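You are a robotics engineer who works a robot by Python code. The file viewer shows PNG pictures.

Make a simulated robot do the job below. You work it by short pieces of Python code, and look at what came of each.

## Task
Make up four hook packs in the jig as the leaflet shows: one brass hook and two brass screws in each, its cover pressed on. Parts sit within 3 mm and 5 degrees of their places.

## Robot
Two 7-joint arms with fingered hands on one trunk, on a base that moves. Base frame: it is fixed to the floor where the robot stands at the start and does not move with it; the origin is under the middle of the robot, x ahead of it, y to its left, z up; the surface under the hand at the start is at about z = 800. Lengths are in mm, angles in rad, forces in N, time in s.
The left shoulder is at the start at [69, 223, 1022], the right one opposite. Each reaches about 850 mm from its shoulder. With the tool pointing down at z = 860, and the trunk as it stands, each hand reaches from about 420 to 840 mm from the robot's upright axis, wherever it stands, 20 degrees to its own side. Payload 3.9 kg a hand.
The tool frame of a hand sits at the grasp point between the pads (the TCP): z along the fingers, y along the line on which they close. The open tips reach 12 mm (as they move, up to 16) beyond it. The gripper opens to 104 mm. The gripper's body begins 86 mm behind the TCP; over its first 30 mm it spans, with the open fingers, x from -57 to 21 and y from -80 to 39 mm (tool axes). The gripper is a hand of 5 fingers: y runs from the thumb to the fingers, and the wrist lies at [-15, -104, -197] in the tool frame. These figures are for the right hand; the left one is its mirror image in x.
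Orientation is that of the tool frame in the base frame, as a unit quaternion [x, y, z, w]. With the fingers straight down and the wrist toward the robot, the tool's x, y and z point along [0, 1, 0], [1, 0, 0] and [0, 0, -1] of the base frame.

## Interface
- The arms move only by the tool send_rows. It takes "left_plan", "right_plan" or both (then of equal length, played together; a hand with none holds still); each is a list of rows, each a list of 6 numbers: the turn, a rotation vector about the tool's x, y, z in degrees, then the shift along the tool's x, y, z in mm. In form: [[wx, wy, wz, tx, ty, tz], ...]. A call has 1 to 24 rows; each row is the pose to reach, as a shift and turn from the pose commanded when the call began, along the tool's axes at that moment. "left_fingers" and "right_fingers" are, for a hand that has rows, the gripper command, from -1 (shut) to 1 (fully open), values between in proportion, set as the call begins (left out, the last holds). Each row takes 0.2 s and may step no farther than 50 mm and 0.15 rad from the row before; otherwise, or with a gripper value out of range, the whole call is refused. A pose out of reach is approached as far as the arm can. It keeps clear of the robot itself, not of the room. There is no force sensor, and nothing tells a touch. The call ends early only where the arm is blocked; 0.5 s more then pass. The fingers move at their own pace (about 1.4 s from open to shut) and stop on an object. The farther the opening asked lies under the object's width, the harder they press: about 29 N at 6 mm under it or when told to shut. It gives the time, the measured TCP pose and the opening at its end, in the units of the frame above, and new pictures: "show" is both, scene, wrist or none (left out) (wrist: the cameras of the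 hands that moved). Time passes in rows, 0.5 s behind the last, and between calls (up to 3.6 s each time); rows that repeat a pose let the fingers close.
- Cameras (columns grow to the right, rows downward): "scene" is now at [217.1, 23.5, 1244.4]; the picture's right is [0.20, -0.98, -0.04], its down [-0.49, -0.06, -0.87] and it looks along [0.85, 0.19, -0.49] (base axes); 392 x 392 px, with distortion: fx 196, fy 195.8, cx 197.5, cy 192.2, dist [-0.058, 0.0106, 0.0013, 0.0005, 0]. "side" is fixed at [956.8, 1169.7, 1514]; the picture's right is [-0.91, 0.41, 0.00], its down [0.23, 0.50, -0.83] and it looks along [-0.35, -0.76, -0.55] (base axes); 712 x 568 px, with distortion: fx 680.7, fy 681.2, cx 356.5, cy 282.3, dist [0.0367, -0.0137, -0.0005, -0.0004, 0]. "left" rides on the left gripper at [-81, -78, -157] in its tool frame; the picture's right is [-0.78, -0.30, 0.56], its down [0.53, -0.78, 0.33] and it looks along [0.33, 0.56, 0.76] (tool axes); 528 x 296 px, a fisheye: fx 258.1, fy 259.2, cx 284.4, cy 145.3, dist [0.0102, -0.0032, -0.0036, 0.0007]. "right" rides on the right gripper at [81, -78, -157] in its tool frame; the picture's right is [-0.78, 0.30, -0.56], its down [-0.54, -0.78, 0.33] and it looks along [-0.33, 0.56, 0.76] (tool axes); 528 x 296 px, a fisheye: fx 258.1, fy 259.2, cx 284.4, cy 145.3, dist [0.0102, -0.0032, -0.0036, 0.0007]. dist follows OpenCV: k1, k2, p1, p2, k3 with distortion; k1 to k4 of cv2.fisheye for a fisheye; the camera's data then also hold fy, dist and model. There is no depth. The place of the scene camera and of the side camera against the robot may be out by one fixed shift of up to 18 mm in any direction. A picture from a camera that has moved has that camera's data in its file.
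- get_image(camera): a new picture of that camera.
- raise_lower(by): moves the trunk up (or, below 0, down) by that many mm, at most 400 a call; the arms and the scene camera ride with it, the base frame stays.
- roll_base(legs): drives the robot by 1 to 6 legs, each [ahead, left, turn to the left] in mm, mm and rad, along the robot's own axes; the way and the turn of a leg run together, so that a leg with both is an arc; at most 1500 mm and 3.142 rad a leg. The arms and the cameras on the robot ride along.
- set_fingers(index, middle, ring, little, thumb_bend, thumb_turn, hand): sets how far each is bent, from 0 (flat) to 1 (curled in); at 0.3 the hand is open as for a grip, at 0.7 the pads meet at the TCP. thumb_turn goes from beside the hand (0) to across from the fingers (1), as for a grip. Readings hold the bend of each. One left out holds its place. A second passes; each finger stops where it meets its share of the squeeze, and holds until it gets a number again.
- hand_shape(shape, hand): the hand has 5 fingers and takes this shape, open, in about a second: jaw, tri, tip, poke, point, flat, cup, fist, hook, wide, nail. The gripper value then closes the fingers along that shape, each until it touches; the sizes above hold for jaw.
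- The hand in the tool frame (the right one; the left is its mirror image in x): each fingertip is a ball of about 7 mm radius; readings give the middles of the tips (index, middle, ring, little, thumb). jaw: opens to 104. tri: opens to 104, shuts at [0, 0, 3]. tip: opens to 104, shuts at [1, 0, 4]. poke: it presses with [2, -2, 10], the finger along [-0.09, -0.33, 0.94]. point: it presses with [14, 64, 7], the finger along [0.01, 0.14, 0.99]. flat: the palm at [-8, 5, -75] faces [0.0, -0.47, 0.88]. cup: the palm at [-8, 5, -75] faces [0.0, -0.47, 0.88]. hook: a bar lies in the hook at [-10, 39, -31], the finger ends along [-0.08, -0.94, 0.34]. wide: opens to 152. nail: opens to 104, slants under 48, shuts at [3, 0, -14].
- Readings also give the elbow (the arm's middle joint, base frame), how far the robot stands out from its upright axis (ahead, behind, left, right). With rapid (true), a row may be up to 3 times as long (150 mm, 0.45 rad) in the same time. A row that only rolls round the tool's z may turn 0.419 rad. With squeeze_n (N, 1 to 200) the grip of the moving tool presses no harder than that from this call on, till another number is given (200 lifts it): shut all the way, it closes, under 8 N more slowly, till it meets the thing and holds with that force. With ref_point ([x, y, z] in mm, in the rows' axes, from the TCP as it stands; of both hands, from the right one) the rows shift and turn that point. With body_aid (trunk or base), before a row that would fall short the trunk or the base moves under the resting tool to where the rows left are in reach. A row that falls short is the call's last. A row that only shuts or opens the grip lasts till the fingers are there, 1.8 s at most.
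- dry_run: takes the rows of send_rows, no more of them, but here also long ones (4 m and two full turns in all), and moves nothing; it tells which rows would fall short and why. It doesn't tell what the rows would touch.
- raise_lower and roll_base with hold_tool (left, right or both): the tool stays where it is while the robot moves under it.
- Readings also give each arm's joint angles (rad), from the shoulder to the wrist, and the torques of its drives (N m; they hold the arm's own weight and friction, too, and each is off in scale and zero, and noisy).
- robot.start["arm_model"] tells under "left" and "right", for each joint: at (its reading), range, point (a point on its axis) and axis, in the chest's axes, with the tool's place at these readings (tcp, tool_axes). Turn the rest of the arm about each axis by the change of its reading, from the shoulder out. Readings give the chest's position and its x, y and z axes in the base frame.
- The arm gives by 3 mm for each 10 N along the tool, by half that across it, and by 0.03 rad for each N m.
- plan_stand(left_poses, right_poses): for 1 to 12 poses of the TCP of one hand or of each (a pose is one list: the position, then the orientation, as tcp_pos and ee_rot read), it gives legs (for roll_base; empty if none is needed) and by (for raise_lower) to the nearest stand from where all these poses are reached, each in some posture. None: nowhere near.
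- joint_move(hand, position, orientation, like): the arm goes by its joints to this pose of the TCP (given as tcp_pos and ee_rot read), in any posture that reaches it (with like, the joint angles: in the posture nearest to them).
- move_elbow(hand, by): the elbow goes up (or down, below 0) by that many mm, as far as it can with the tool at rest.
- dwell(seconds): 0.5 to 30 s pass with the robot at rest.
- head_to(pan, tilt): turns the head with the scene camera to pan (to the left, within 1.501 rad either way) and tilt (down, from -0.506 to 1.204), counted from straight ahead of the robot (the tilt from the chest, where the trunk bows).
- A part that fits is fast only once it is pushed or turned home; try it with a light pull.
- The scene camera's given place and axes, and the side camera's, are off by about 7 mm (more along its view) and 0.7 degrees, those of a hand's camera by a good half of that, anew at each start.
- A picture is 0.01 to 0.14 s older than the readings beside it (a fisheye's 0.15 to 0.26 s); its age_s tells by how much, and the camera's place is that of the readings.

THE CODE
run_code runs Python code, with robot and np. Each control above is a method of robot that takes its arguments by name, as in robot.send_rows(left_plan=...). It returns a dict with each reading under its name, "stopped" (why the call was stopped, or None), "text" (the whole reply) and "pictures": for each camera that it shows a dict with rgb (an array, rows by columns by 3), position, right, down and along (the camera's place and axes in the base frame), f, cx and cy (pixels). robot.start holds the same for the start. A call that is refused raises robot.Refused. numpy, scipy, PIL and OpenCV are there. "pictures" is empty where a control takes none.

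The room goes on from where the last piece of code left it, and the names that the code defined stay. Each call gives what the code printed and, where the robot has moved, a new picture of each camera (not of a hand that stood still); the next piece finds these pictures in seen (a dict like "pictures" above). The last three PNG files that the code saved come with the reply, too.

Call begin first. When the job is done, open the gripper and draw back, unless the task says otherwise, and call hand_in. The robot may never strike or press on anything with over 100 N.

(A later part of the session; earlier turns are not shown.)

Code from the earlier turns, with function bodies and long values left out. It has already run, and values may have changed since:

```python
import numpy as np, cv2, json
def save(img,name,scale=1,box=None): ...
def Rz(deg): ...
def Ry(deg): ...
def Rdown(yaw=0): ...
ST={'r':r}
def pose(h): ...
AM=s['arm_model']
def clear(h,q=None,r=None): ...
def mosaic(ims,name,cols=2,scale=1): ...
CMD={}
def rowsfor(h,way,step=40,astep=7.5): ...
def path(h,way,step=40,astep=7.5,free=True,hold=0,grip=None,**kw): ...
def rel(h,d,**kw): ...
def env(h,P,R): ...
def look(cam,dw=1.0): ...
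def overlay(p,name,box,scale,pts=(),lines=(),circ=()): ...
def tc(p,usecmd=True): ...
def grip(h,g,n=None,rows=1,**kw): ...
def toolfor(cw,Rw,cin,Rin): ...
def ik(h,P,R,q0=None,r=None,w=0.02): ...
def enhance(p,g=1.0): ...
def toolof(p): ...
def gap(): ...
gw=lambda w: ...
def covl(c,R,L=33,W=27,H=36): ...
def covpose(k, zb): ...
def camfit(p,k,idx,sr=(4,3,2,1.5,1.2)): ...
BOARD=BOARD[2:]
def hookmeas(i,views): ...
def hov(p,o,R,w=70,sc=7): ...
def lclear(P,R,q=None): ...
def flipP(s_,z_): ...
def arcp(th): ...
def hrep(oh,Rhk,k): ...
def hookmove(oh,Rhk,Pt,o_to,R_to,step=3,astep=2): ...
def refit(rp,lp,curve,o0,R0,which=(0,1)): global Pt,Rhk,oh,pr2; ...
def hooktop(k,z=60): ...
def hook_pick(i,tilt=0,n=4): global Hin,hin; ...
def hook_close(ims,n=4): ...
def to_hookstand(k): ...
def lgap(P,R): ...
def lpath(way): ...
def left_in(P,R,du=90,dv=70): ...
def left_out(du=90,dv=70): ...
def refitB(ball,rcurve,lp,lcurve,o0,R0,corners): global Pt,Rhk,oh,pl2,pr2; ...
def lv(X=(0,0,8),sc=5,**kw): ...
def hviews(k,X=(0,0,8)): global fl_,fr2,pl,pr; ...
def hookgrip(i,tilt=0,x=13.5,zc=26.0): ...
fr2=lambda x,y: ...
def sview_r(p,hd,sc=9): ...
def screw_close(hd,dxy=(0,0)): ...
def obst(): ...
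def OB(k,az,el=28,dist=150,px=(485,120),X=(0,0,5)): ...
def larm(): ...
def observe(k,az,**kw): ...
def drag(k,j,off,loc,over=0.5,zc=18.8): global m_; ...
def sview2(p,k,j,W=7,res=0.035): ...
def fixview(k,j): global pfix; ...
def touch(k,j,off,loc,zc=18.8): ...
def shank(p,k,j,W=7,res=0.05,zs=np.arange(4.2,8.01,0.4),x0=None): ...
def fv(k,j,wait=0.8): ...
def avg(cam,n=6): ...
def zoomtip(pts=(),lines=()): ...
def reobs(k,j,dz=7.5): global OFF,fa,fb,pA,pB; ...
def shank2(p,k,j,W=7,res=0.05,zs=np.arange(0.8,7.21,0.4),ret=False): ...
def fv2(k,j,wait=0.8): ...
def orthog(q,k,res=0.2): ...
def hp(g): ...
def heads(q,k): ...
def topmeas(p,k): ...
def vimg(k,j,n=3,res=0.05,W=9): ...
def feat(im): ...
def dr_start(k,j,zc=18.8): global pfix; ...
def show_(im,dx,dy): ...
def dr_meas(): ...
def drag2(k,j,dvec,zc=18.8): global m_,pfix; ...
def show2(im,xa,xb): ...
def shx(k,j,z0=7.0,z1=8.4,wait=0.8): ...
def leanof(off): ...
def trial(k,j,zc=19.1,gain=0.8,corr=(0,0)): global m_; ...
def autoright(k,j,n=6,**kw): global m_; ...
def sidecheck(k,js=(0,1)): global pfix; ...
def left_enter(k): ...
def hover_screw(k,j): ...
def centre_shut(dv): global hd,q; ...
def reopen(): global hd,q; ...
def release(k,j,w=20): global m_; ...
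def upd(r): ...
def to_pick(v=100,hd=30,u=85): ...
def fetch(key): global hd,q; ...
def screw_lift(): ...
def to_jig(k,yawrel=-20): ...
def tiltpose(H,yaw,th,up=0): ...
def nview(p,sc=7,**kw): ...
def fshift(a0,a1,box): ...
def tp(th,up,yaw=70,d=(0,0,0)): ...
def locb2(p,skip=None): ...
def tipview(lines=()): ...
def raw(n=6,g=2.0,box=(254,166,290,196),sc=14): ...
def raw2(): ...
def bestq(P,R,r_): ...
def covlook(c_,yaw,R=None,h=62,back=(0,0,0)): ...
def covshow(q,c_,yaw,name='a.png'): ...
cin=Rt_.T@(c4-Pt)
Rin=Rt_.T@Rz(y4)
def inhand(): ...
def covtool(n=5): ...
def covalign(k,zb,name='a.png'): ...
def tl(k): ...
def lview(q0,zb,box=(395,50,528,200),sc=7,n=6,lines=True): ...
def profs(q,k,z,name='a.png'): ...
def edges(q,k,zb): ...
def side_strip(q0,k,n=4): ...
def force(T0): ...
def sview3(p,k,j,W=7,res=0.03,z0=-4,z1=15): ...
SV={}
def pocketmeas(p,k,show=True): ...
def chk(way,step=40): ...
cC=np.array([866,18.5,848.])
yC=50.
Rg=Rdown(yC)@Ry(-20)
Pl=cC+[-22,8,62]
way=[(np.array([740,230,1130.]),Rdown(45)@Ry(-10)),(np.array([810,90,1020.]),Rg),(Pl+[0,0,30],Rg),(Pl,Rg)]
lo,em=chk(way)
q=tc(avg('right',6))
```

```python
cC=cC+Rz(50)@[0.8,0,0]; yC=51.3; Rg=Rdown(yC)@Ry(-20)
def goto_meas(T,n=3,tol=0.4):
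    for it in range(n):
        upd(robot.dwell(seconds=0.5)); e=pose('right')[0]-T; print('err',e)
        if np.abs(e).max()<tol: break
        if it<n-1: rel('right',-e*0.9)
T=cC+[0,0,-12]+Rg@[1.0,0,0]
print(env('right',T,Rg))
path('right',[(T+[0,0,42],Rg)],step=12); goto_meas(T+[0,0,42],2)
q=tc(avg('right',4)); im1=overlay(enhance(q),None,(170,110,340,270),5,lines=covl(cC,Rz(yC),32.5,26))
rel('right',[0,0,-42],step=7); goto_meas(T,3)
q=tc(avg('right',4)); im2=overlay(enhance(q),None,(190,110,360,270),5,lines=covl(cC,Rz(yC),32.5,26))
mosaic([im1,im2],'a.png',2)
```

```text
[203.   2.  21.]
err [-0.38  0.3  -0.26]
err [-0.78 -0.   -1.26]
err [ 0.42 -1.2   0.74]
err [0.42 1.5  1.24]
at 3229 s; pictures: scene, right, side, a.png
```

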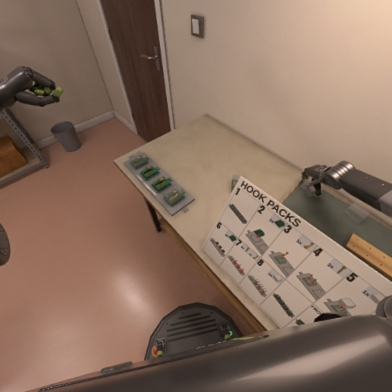

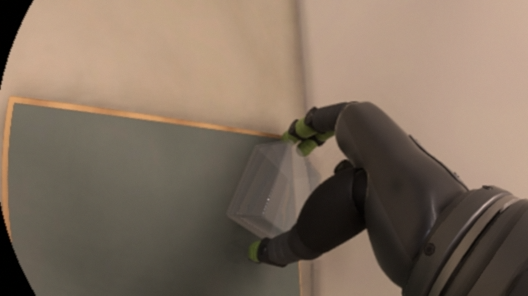

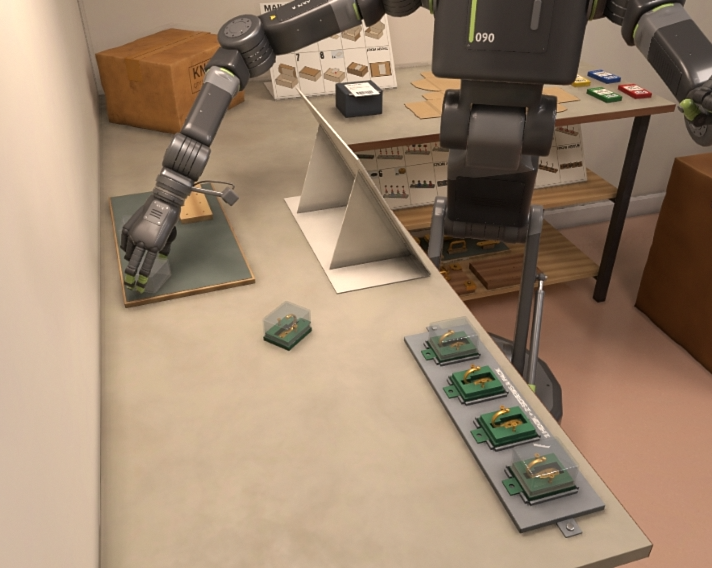

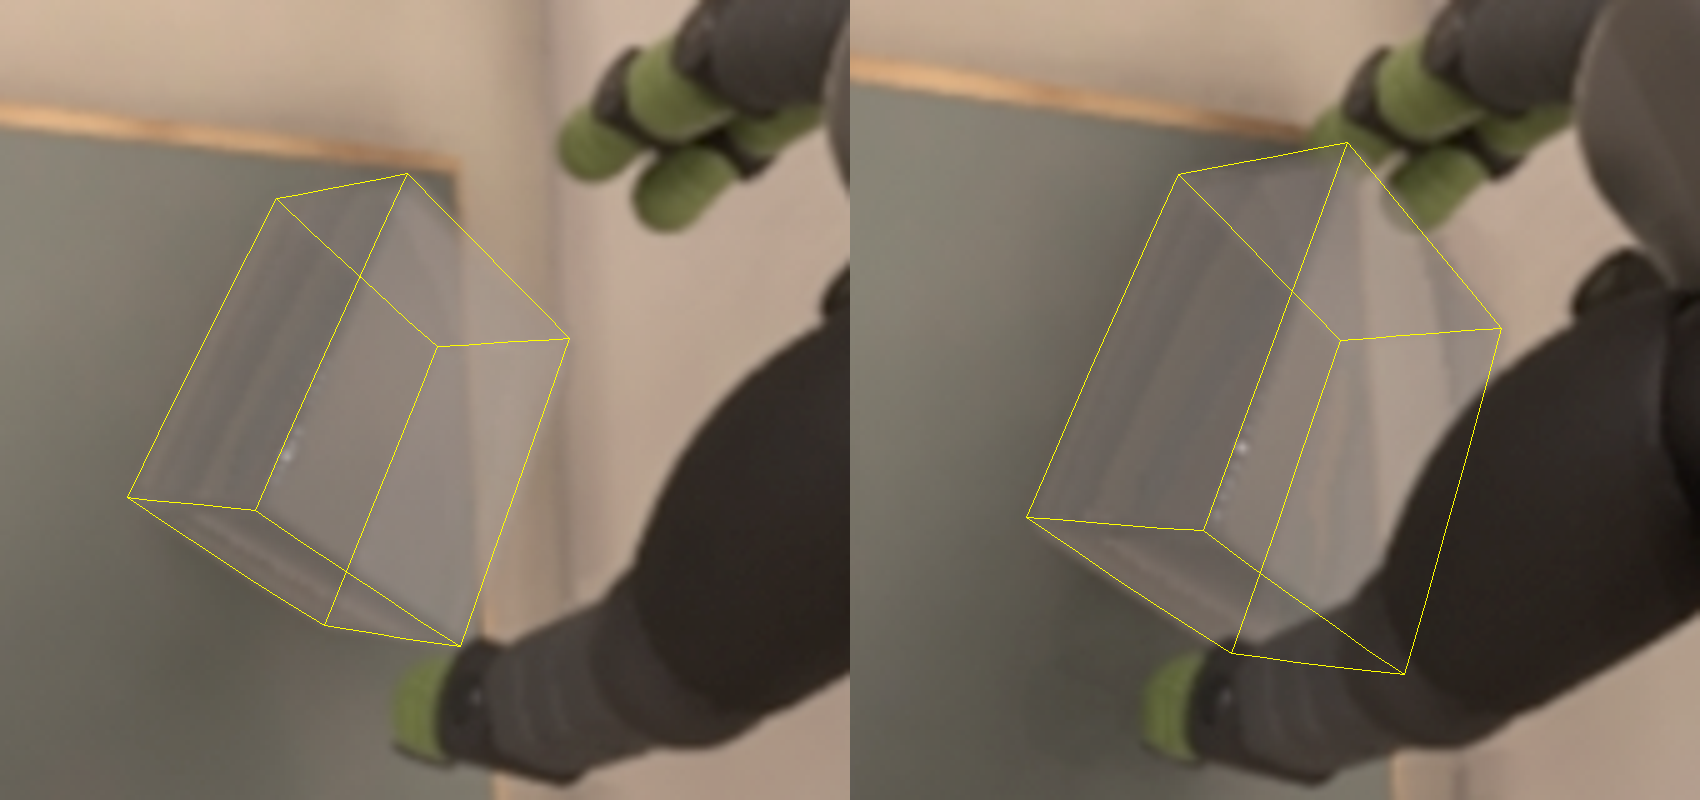

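```python
Pm,Rm=toolof(q); cin=Rm.T@(cC-Pm); Rin=Rm.T@Rz(yC); print(cin)
r_=grip('right',gw(56),n=8,rows=6); print(r_['right_opening'] if 'right_opening' in r_ else [k_ for k_ in r_ if 'open' in k_])
rel('right',[0,0,8],step=2); rel('right',[-15,3,40],step=8)
save(inhand(),'a.png'); print(ST['r']['text'][:600])
for cs in ([735,-143],[745,-110],[760,-80],[770,-60],[780,-100]):
    for yw in (-5,20,35):
        c1=np.array(cs+[848.]); P1,R1=toolfor(c1,Rz(yw),cin,Rin); P2,R2=c1+[0,0,-10.5],Rdown(yw)
        q1,e1=ik('right',P1,R1); q2,e2=ik('right',P2,R2,q0=q1)
        print(cs,yw,'%.3f %.3f'%(e1,e2),clear('right',q1).min(),clear('right',q2).min(),env('right',P1,R1)[0],env('right',P2,R2)[0],np.round(q2,1))
```

```text
[ -5.63  -0.75 -10.24]
[]
t: 3233.3
left_tcp_pos: [304.4, 640.2, 1230.3]
left_ee_rot: [0.68, 0.594, 0.294, 0.313]
left_gripper_width: 0.0
left_shape: fist
left_bend: [1.0, 1.0, 1.0, 1.0, 0.86, 0.85]
left_fingertips: [[-5.9, -5.3, -58.0], [9.4, -6.8, -57.5], [23.6, -8.9, -61.9], [37.3, -9.9, -67.0], [-19.9, 18.2, -20.0]]
left_joint angles: [1.077, 0.424, -0.059, 0.993, 1.665, -1.309, -1.058]
left_joint torques: [19.09, 4.32, 2.52, 5.04, 1.41, 1.01, 0.16]
left_elbow: [-21.1, 430.6, 1144.1]
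right_tcp_pos: [850.7, 24.1, 884.4]
right_ee_rot: [0.328, 0.929, -0.055, 0.164]
right_gripper_width: 61.3
right_shape: tri
right_bend
[735, -143] -5 0.001 0.000 143.0 149.0 98.0 100.0 [ 0.4  1.6 -1.3  1.8  0.4 -0.8  2. ]
[735, -143] 20 0.001 0.000 137.0 161.0 87.0 118.0 [ 0.5  1.7 -1.4  1.7  0.2 -0.4  1.9]
[735, -143] 35 0.001 0.001 139.0 174.0 91.0 125.0 [ 0.6  1.7 -1.5  1.7  0.1 -0.2  1.8]
[745, -110] -5 0.001 0.000 145.0 152.0 103.0 105.0 [ 0.4  1.5 -1.2  1.8  0.5 -0.9  1.9]
[745, -110] 20 0.001 0.000 140.0 165.0 92.0 123.0 [ 0.4  1.6 -1.2  1.7  0.4 -0.5  1.7]
[745, -110] 35 0.001 0.000 143.0 176.0 96.0 130.0 [ 0.4  1.6 -1.3  1.6  0.4 -0.2  1.4]
[760, -80] -5 0.000 0.000 144.0 156.0 114.0 116.0 [ 0.4  1.4 -1.1  1.7  0.5 -0.9  1.8]
[760, -80] 20 0.001 0.000 145.0 169.0 103.0 134.0 [ 0.4  1.5 -1.1  1.7  0.5 -0.5  1.5]
[760, -80] 35 0.001 0.001 149.0 179.0 107.0 140.0 [ 0.4  1.5 -1.2  1.6  0.7 -0.3  1.1]
[770, -60] -5 0.000 0.000 134.0 158.0 121.0 123.0 [ 0.4  1.4 -1.   1.6  0.5 -1.   1.7]
[770, -60] 20 0.001 0.000 147.0 170.0 110.0 141.0 [ 0.4  1.5 -1.1  1.6  0.6 -0.6  1.4]
[770, -60] 35 0.001 0.001 152.0 180.0 114.0 147.0 [ 0.4  1.5 -1.1  1.5  0.8 -0.3  1. ]
[780, -100] -5 0.000 0.000 150.0 169.0 136.0 139.0 [ 0.4  1.5 -1.1  1.6  0.6 -0.9  1.7]
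[780, -100] 20 0.001 0.000 158.0 180.0 125.0 157.0 [ 0.4  1.5 -1.2  1.6  0.6 -0.4  1.4]
[780, -100] 35 0.001 0.001 163.0 189.0 129.0 162.0 [ 0.4  1.5 -1.2  1.5  0.9 -0.2  0.9]
at 3233 s; pictures: scene, right, side, a.png
```

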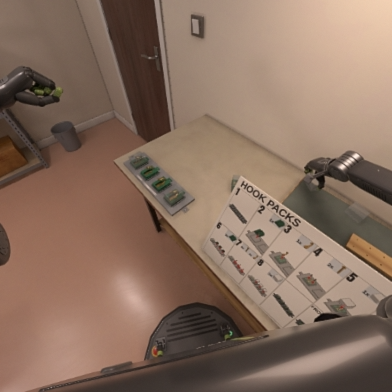

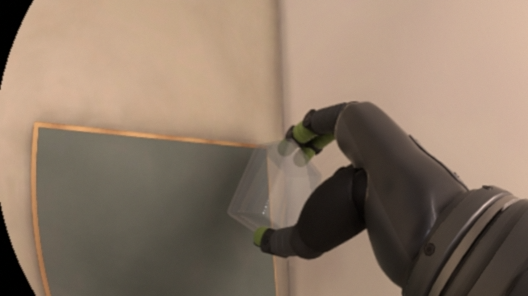

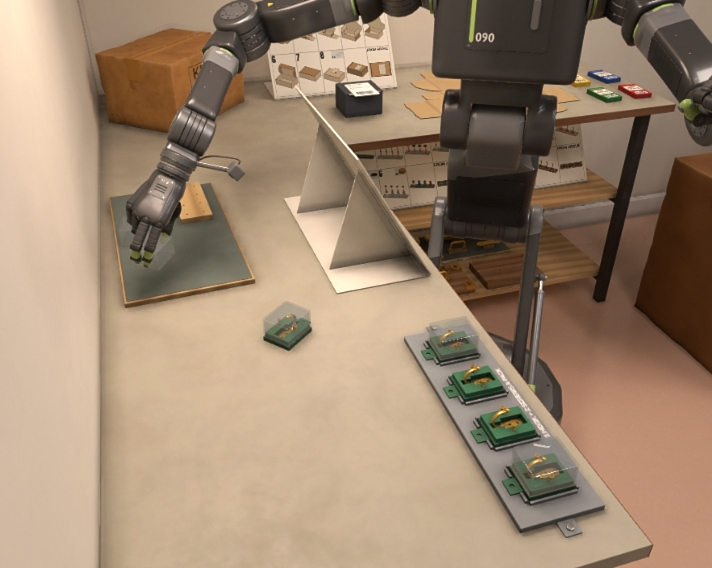

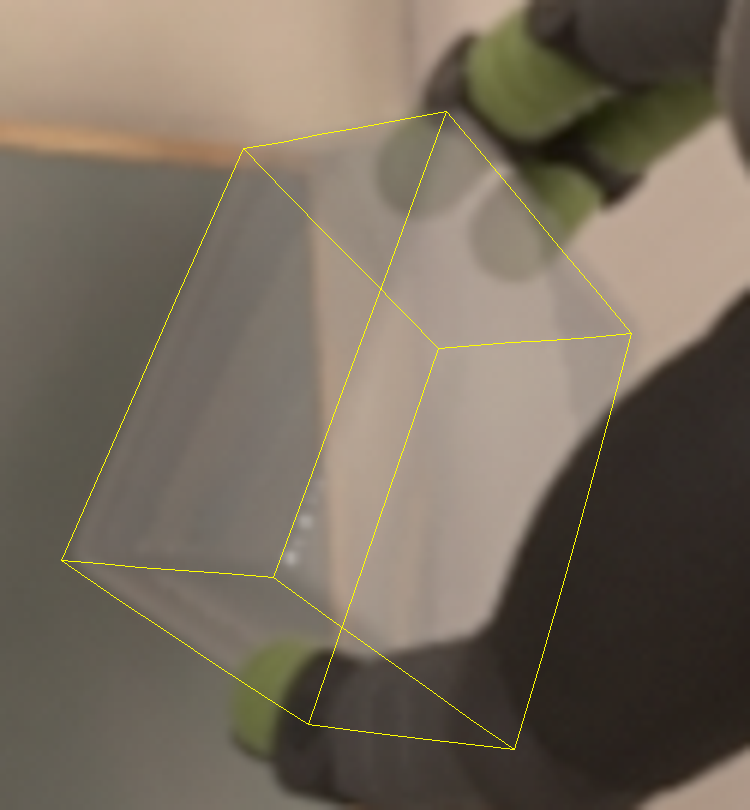

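```python
cC=np.array([770,-60,848.]); yC=20.
P1,R1=toolfor(cC,Rz(yC),cin,Rin)
way=[(P1+[0,0,50],R1)]; lo,em=chk(way); assert lo[:4].min()>85
path('right',way,step=20,astep=4); goto_meas(P1+[0,0,50],2)
rel('right',[0,0,-45],step=8); goto_meas(P1+[0,0,5],2)
rel('right',[0,0,-5.3],step=0.8); print(pose('right')[0]-P1)
grip('right',gw(84),rows=4); rel('right',[0,0,45],step=7)
q=covlook(cC,yC,h=55); covshow(q,cC,yC)
```

```text
path clear/env [160. 164. 170. 110.  27.  70.] ikerr 0.000
err [ 0.47 -0.17  1.54]
err [-0.63  0.03 -1.66]
err [-0.03 -0.77 -1.26]
err [-0.93  0.33 -0.06]
[-0.23  0.63 -0.36]
[221. 195. 204.] [144.  65.  90.]
at 3247 s; pictures: scene, right, side, a.png
```

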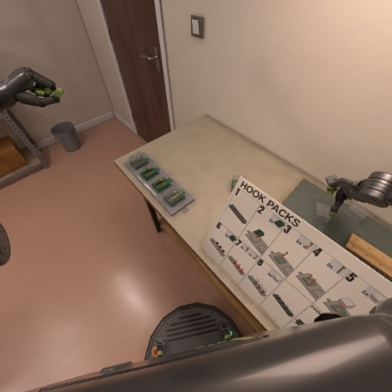

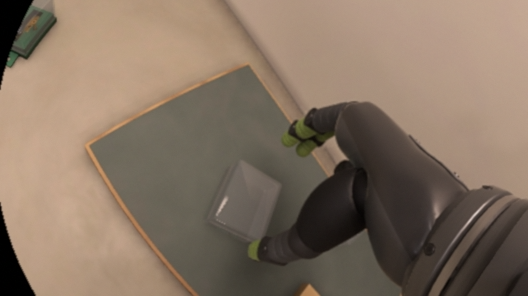

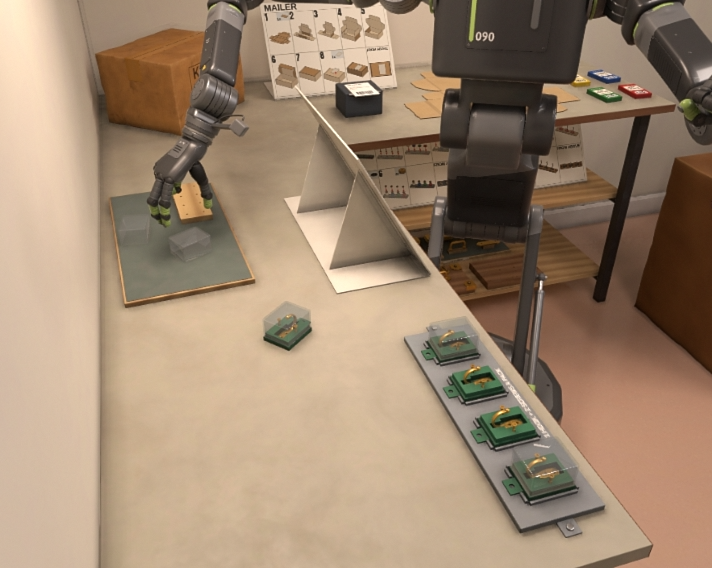

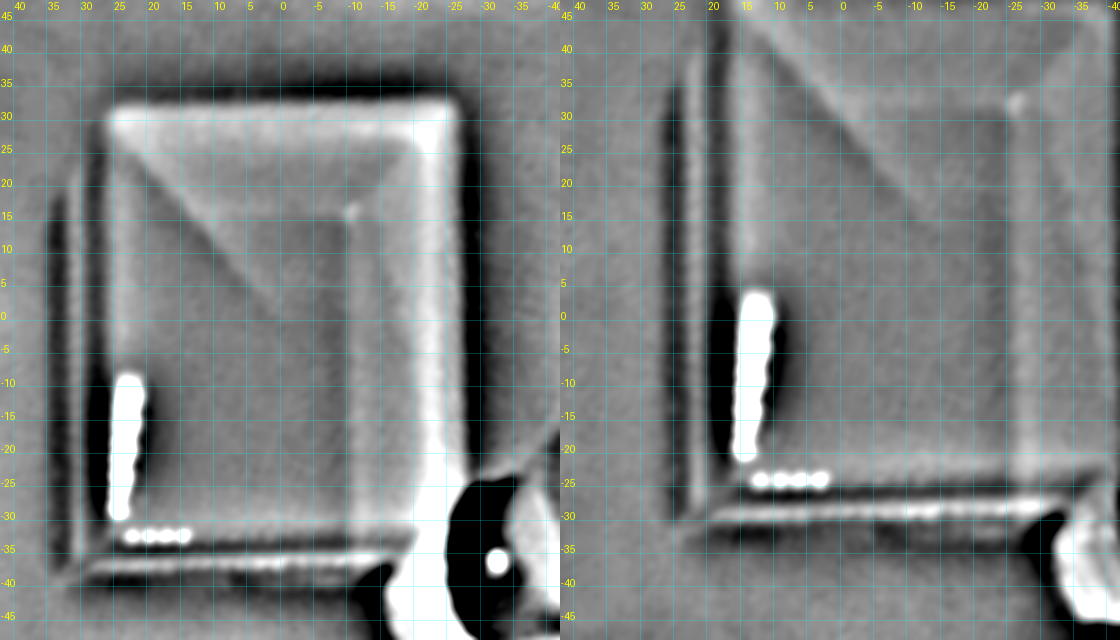

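```python
cC=cC+Rz(20)@[-0.1,-0.7,0]; yC=21.2; Rg=Rdown(yC)
T=cC+[0,0,-10.5]+Rg@[0.6,0,0]
grip('right',gw(80),n=8)
path('right',[(T+[0,0,42],Rg)],step=12); goto_meas(T+[0,0,42],2)
rel('right',[0,0,-42],step=7); goto_meas(T,4,tol=0.6)
q=tc(avg('right',5)); im1=overlay(enhance(q),None,(215,120,340,255),6,lines=covl(cC,Rz(yC),32.5,26))
Pm,Rm=toolof(q); cin=Rm.T@(cC-Pm); Rin=Rm.T@Rz(yC); print(cin,np.round(Rin,3))
r_=grip('right',gw(56),n=8,rows=6); print(r_['right_gripper_width'])
rel('right',[0,0,8],step=2); rel('right',[0,0,35],step=8)
mosaic([im1,inhand()],'a.png',2); mosaic(covtool(6),'b.png',2)
```

```text
err [ 0.17 -0.87 -0.3 ]
err [ 0.27 -0.87 -0.1 ]
err [-0.23 -0.27 -2.2 ]
err [0.37 0.33 1.7 ]
err [-1.73  0.73  0.9 ]
err [ 1.37  0.03 -0.9 ]
[  0.14  -1.45 -11.05] [[ 0.  1. -0.]
 [ 1. -0.  0.]
 [ 0. -0. -1.]]
61.5
at 3260 s; pictures: scene, right, side, a.png, b.png
```

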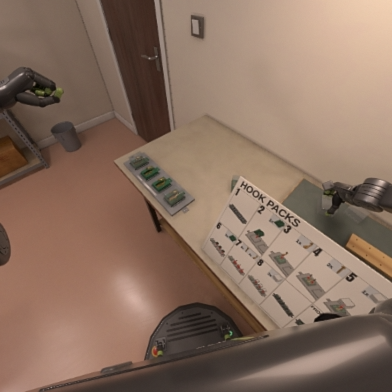

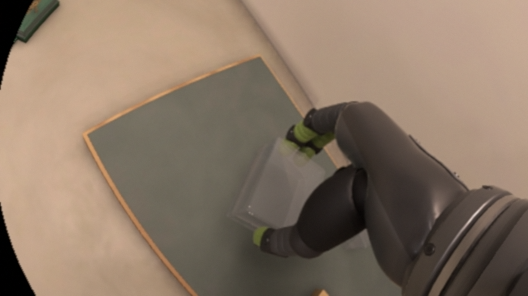

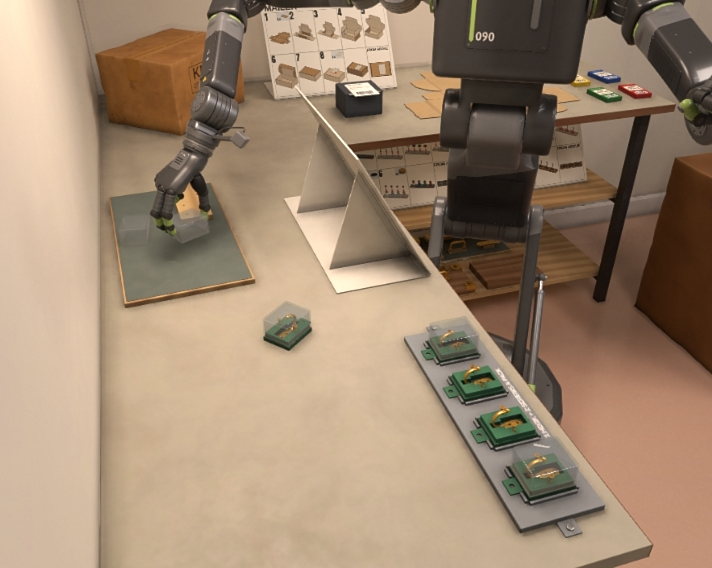

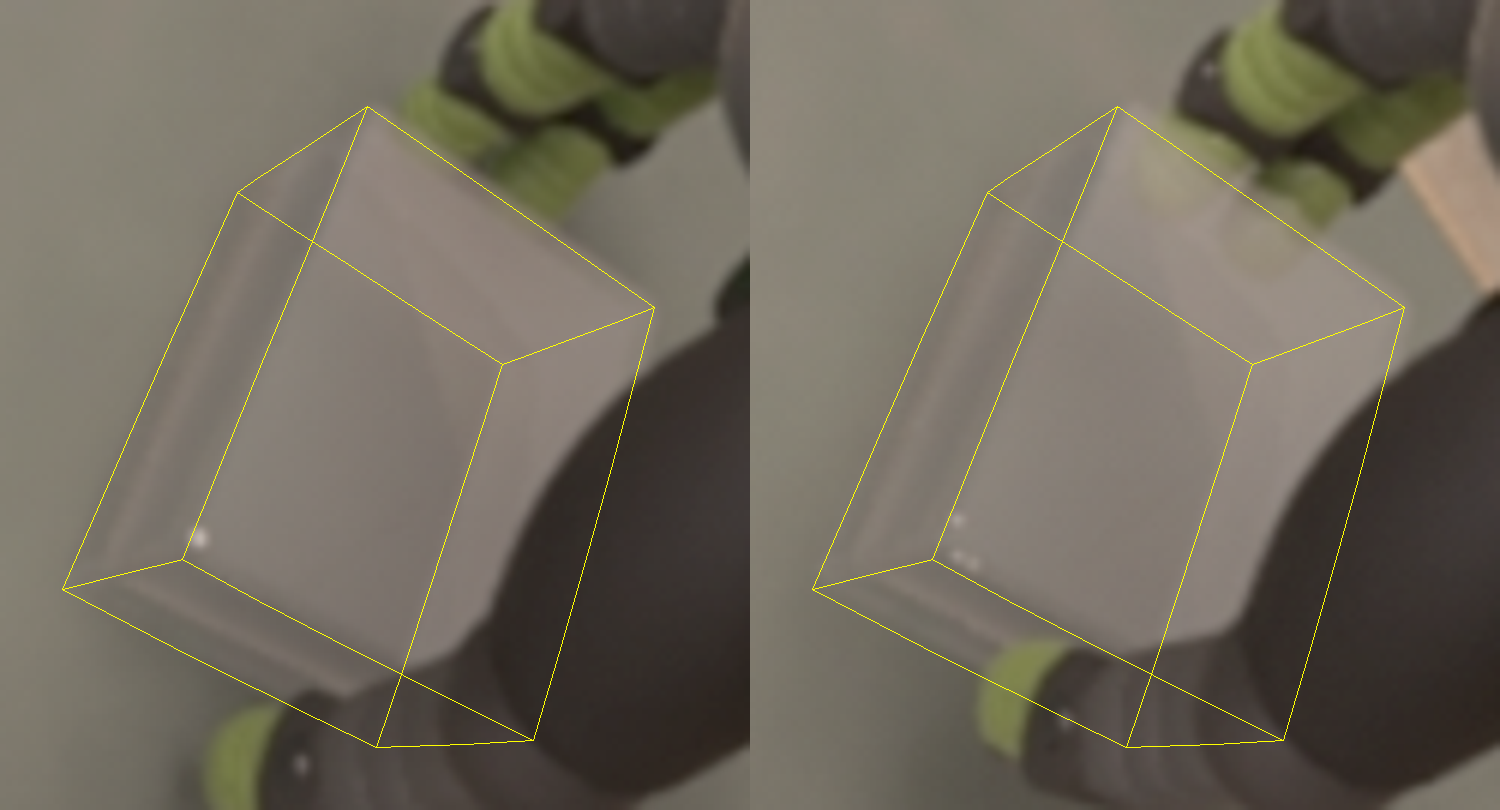

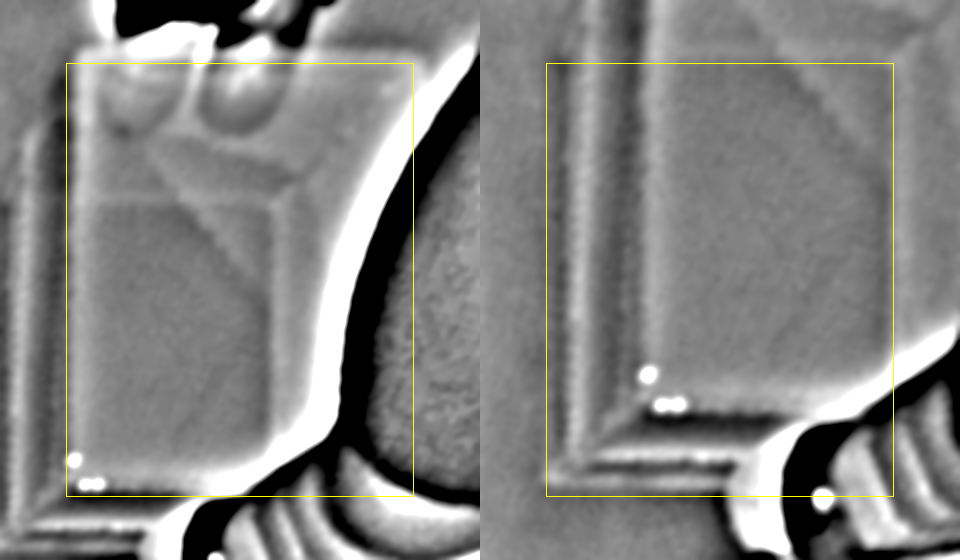

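```python
cin=cin+Rin@[1.8,-0.9,0]; print(cin)
k=2
to_jig(2)
P,R=covpose(2,75); way=[(P+[0,0,60],R),(P,R)]; lo,em=chk(way); assert lo[:4].min()>85 and em<0.01
path('right',way,step=25,astep=5)
mosaic([inhand()],'a.png',1); mosaic(covtool(6),'b.png',2)
print(ST['r']['right_gripper_width'],ST['r']['right_joint angles'])
```

```text
[ -0.75   0.35 -11.04]
carry clear [157. 162. 163.] 1187.5
drive clearance [178. 178. 197.]
path clear/env [206. 206. 286. 223. 406. 113.] ikerr 0.000
59.3 [0.852, 0.499, -1.22, 2.142, 0.356, -1.717, 1.292]
at 3281 s; pictures: scene, right, left, side, a.png, b.png
```

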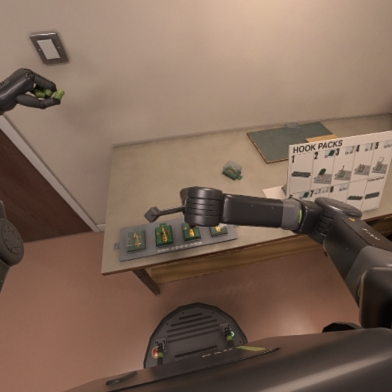

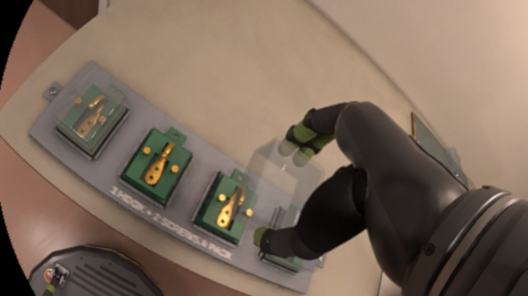

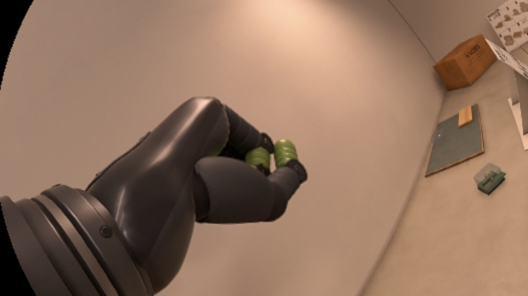

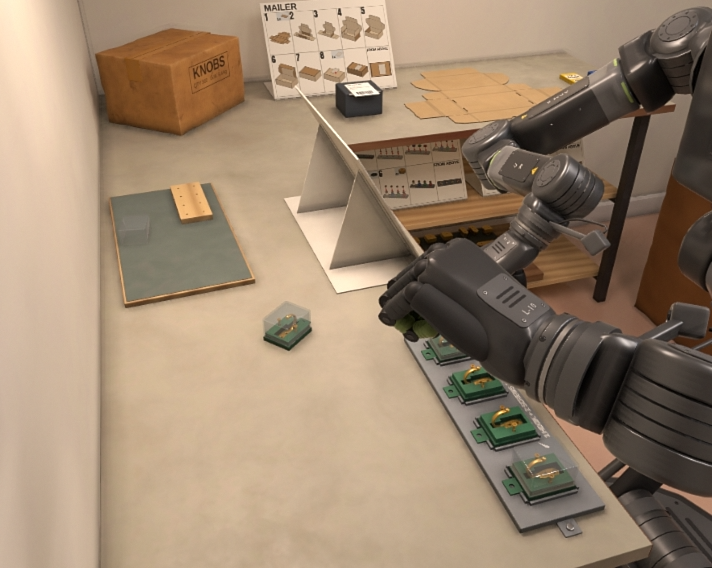

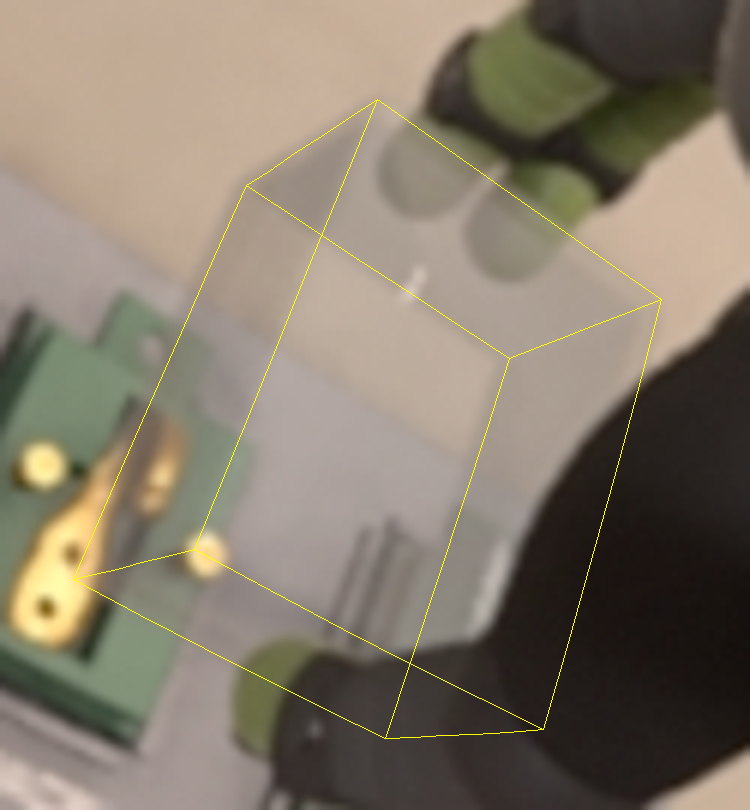

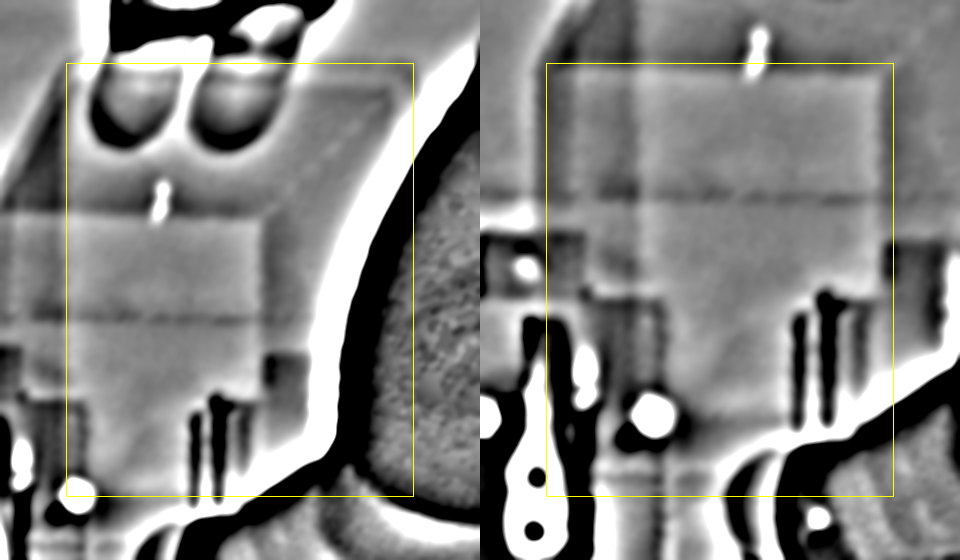

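```python
cin=cin+Rin@[0,0.7,0]
P,R=covpose(2,40); path('right',[(P,R)],step=10)
left_enter(2); p=observe(2,118); p=tc(avg('left',6))
qL0=camfit(p,2,tuple(range(7)))
SV[(2,118,'pre')]=qL0
mosaic([sview3(qL0,2,0),sview3(qL0,2,1),overlay(enhance(qL0),None,(380,50,528,210),4,lines=tl(2))],'a.png',3)
print(AM['right']['range'],ST['r']['right_joint angles'])
```

```text
path gap 171 lclear 244 table 265
gap 171 tclear 220 lclear 204
left joints [0.49, 0.265, 0.087, 1.723, 1.243, -1.061, -0.934]
left elbow up 973.5
obs 118 gap 46 arm 20 tclear 130
edgefit n 23 rms 0.64 dx [ 1.06 -0.54 -0.79  0.   -0.   -0.  ] sd [0.21 0.36 0.24 0.02 0.02 0.02]
cam shift uvz [-1.12  0.41  0.79]
[[-1.15192, 2.96706], [-0.40143, 2.56563], [-2.56563, 2.56563], [0.03491, 2.51327], [-2.86234, 2.86234], [-2.00713, 2.00713], [-3.00197, 3.00197]] [0.803, 0.508, -1.271, 2.087, 0.288, -1.637, 1.314]
at 3289 s; pictures: scene, right, left, side, a.png
```

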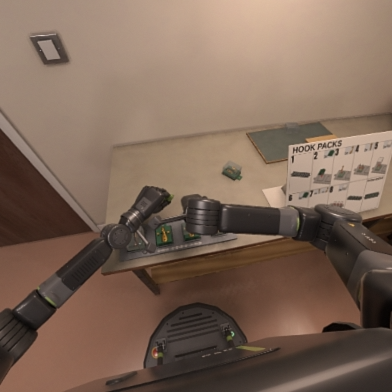

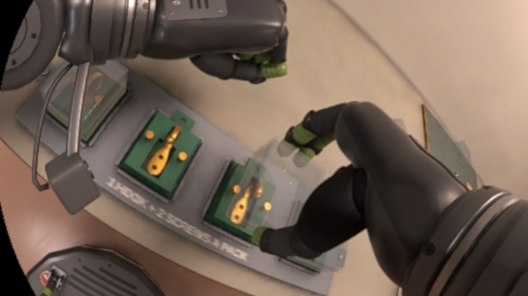

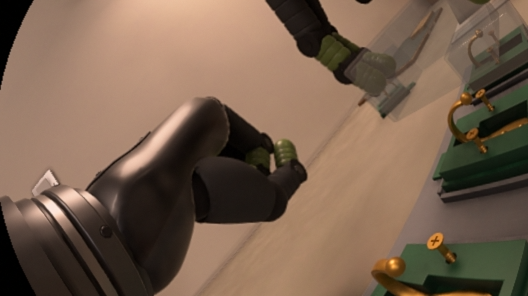

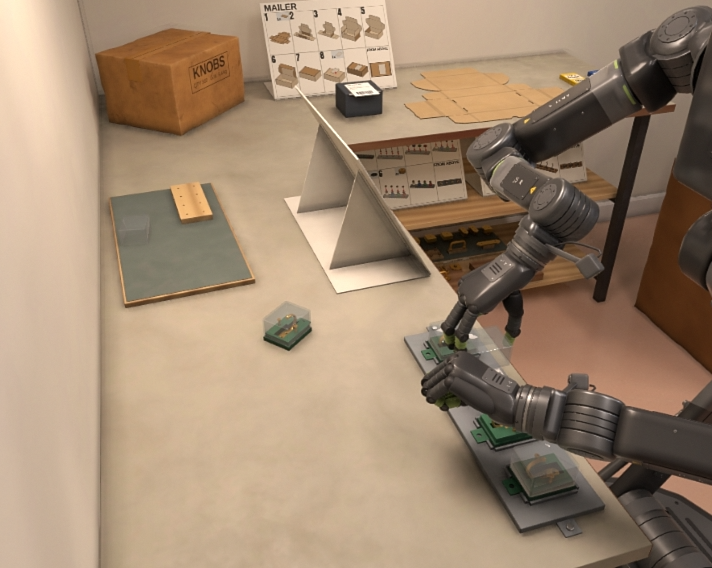

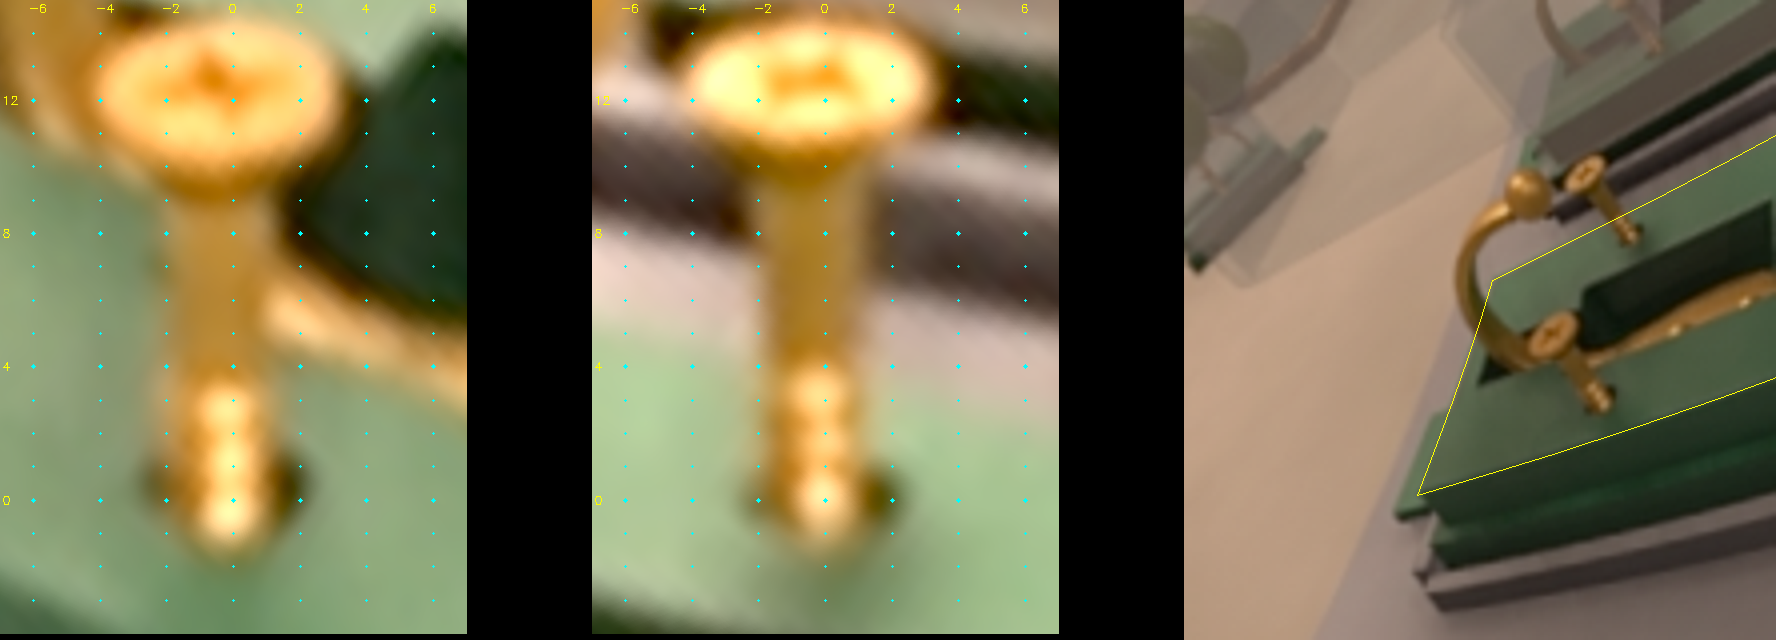

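```python
q=tc(avg('right',5)); qq_=camfit(q,2,tuple(range(7))); print('meas-cmd',pose('right')[0]-CMD['right'][0], 'gap',gap())
P,R=covpose(2,17); P=P-qq_['loc']*[1,1,0]; path('right',[(P,R)],step=4,free=False); look('right',0.6)
print(pose('right')[0]-P)
q=covalign(2,17,'b.png'); edges(q,2,17)
save(lview(qL0,17),'a.png')
```

```text
edgefit n 25 rms 1.2 dx [ 2.1   0.26  1.08 -0.   -0.   -0.  ] sd [0.24 0.3  0.76 0.02 0.02 0.02]
cam shift uvz [-2.05 -0.5  -1.08]
meas-cmd [-0.25 -0.75  0.2 ] gap 45.64678811066777
[-0.62 -0.53 -0.05]
{'cl': 27.1, 'cn': -31.8, 'tr': -25.24, 'tf': 31.87, 'pr': -9.86} cover-tray du -0.57 dv 1.24
at 3292 s; pictures: scene, right, side, b.png, a.png
```

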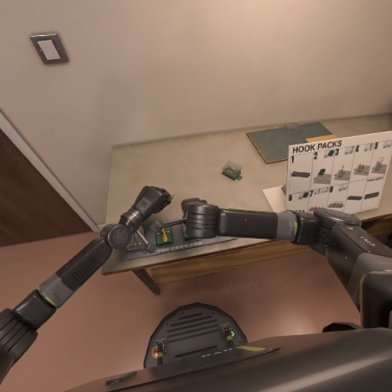

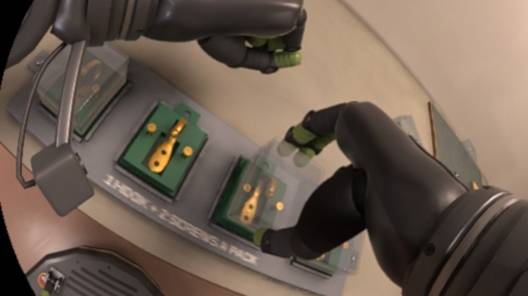

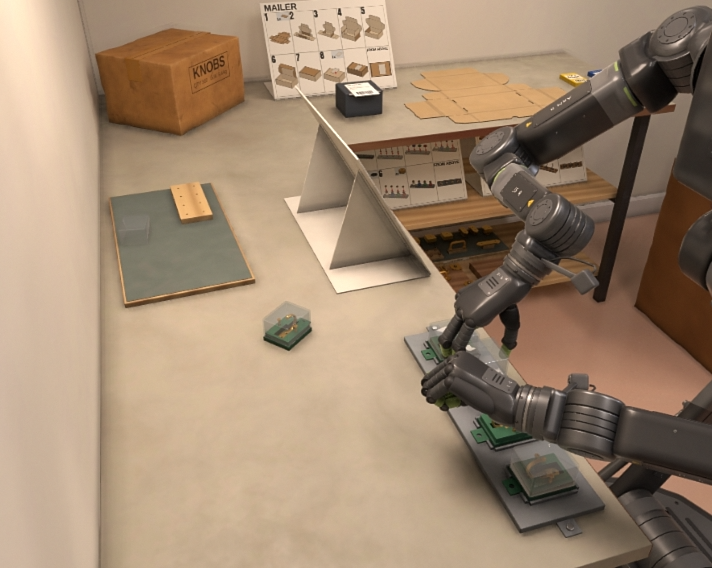

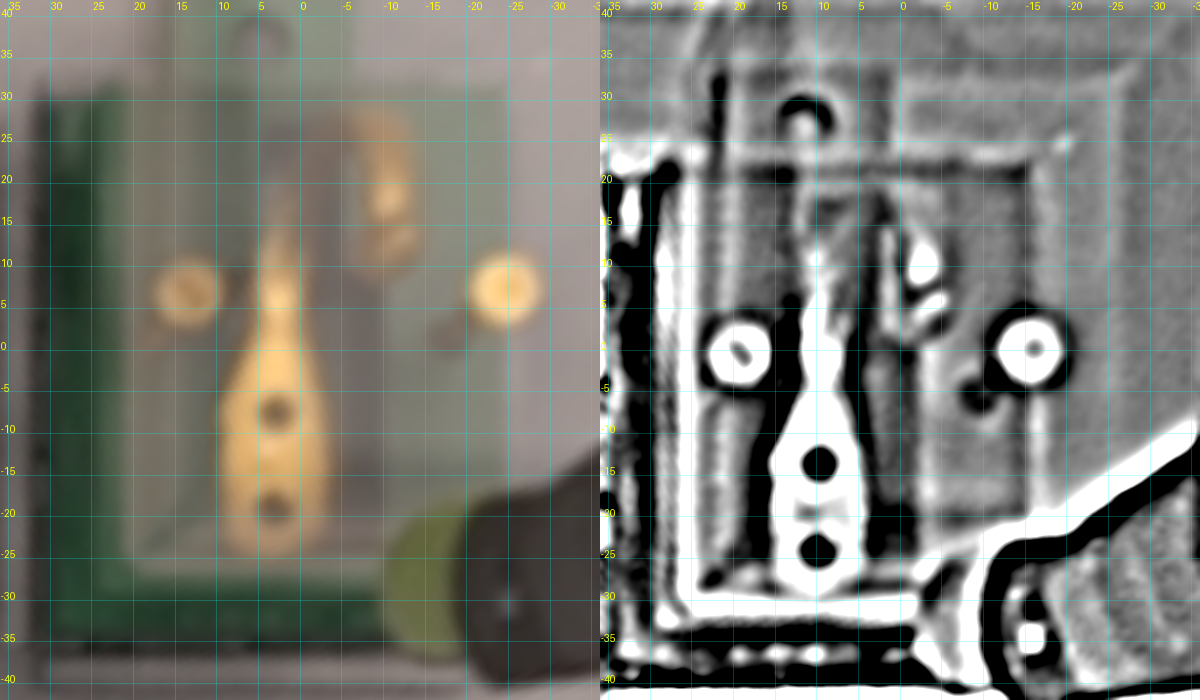

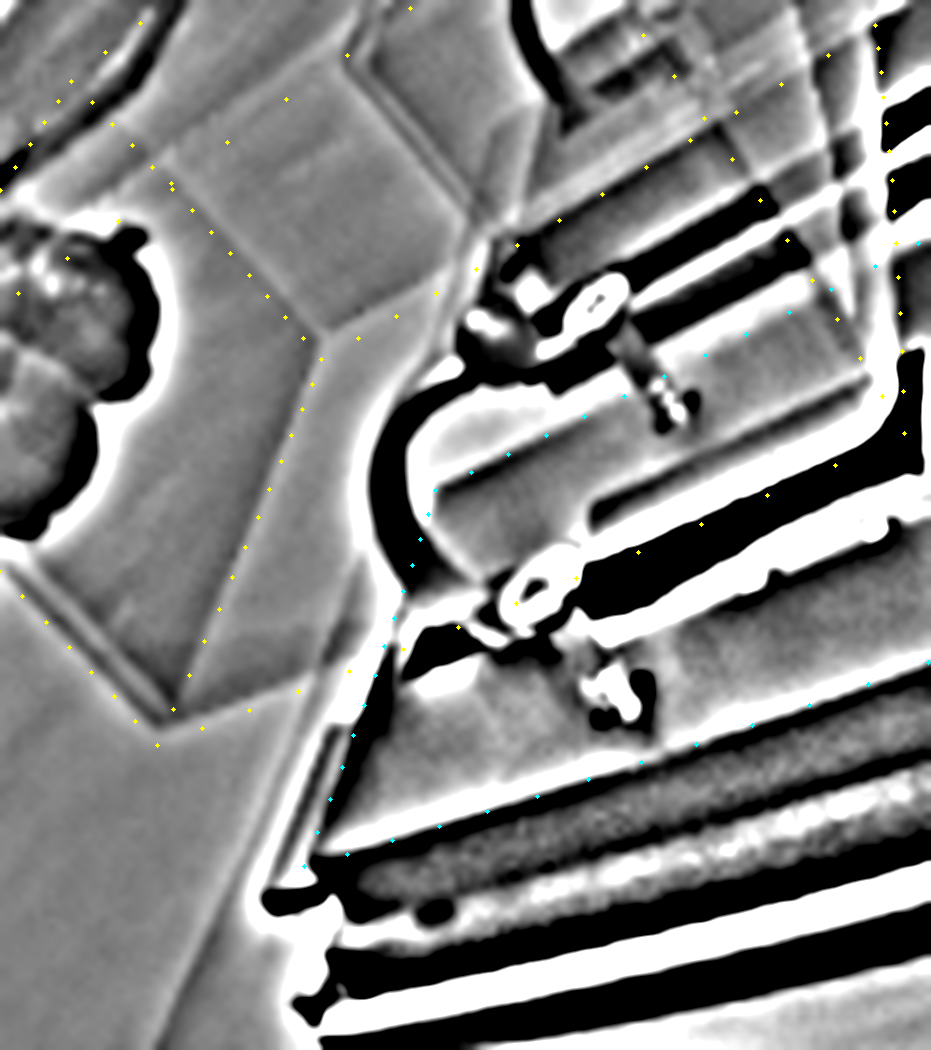

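```python
rel('right',[0,0,-13.5],step=1.5); look('right',0.6); print(pose('right')[0]-CMD['right'][0],'gap',gap())
q=covalign(2,3.5,'b.png'); edges(tc(avg('right',8)),2,3.5)
save(lview(qL0,3.5),'a.png')
```

```text
[-0.52  0.07 -0.25] gap 42.89195892692774
{'cl': 27.08, 'cn': -32.22, 'tr': -24.92, 'tf': 31.35, 'pr': -9.86} cover-tray du -0.47 dv 0.90
at 3294 s; pictures: scene, right, side, b.png, a.png
```

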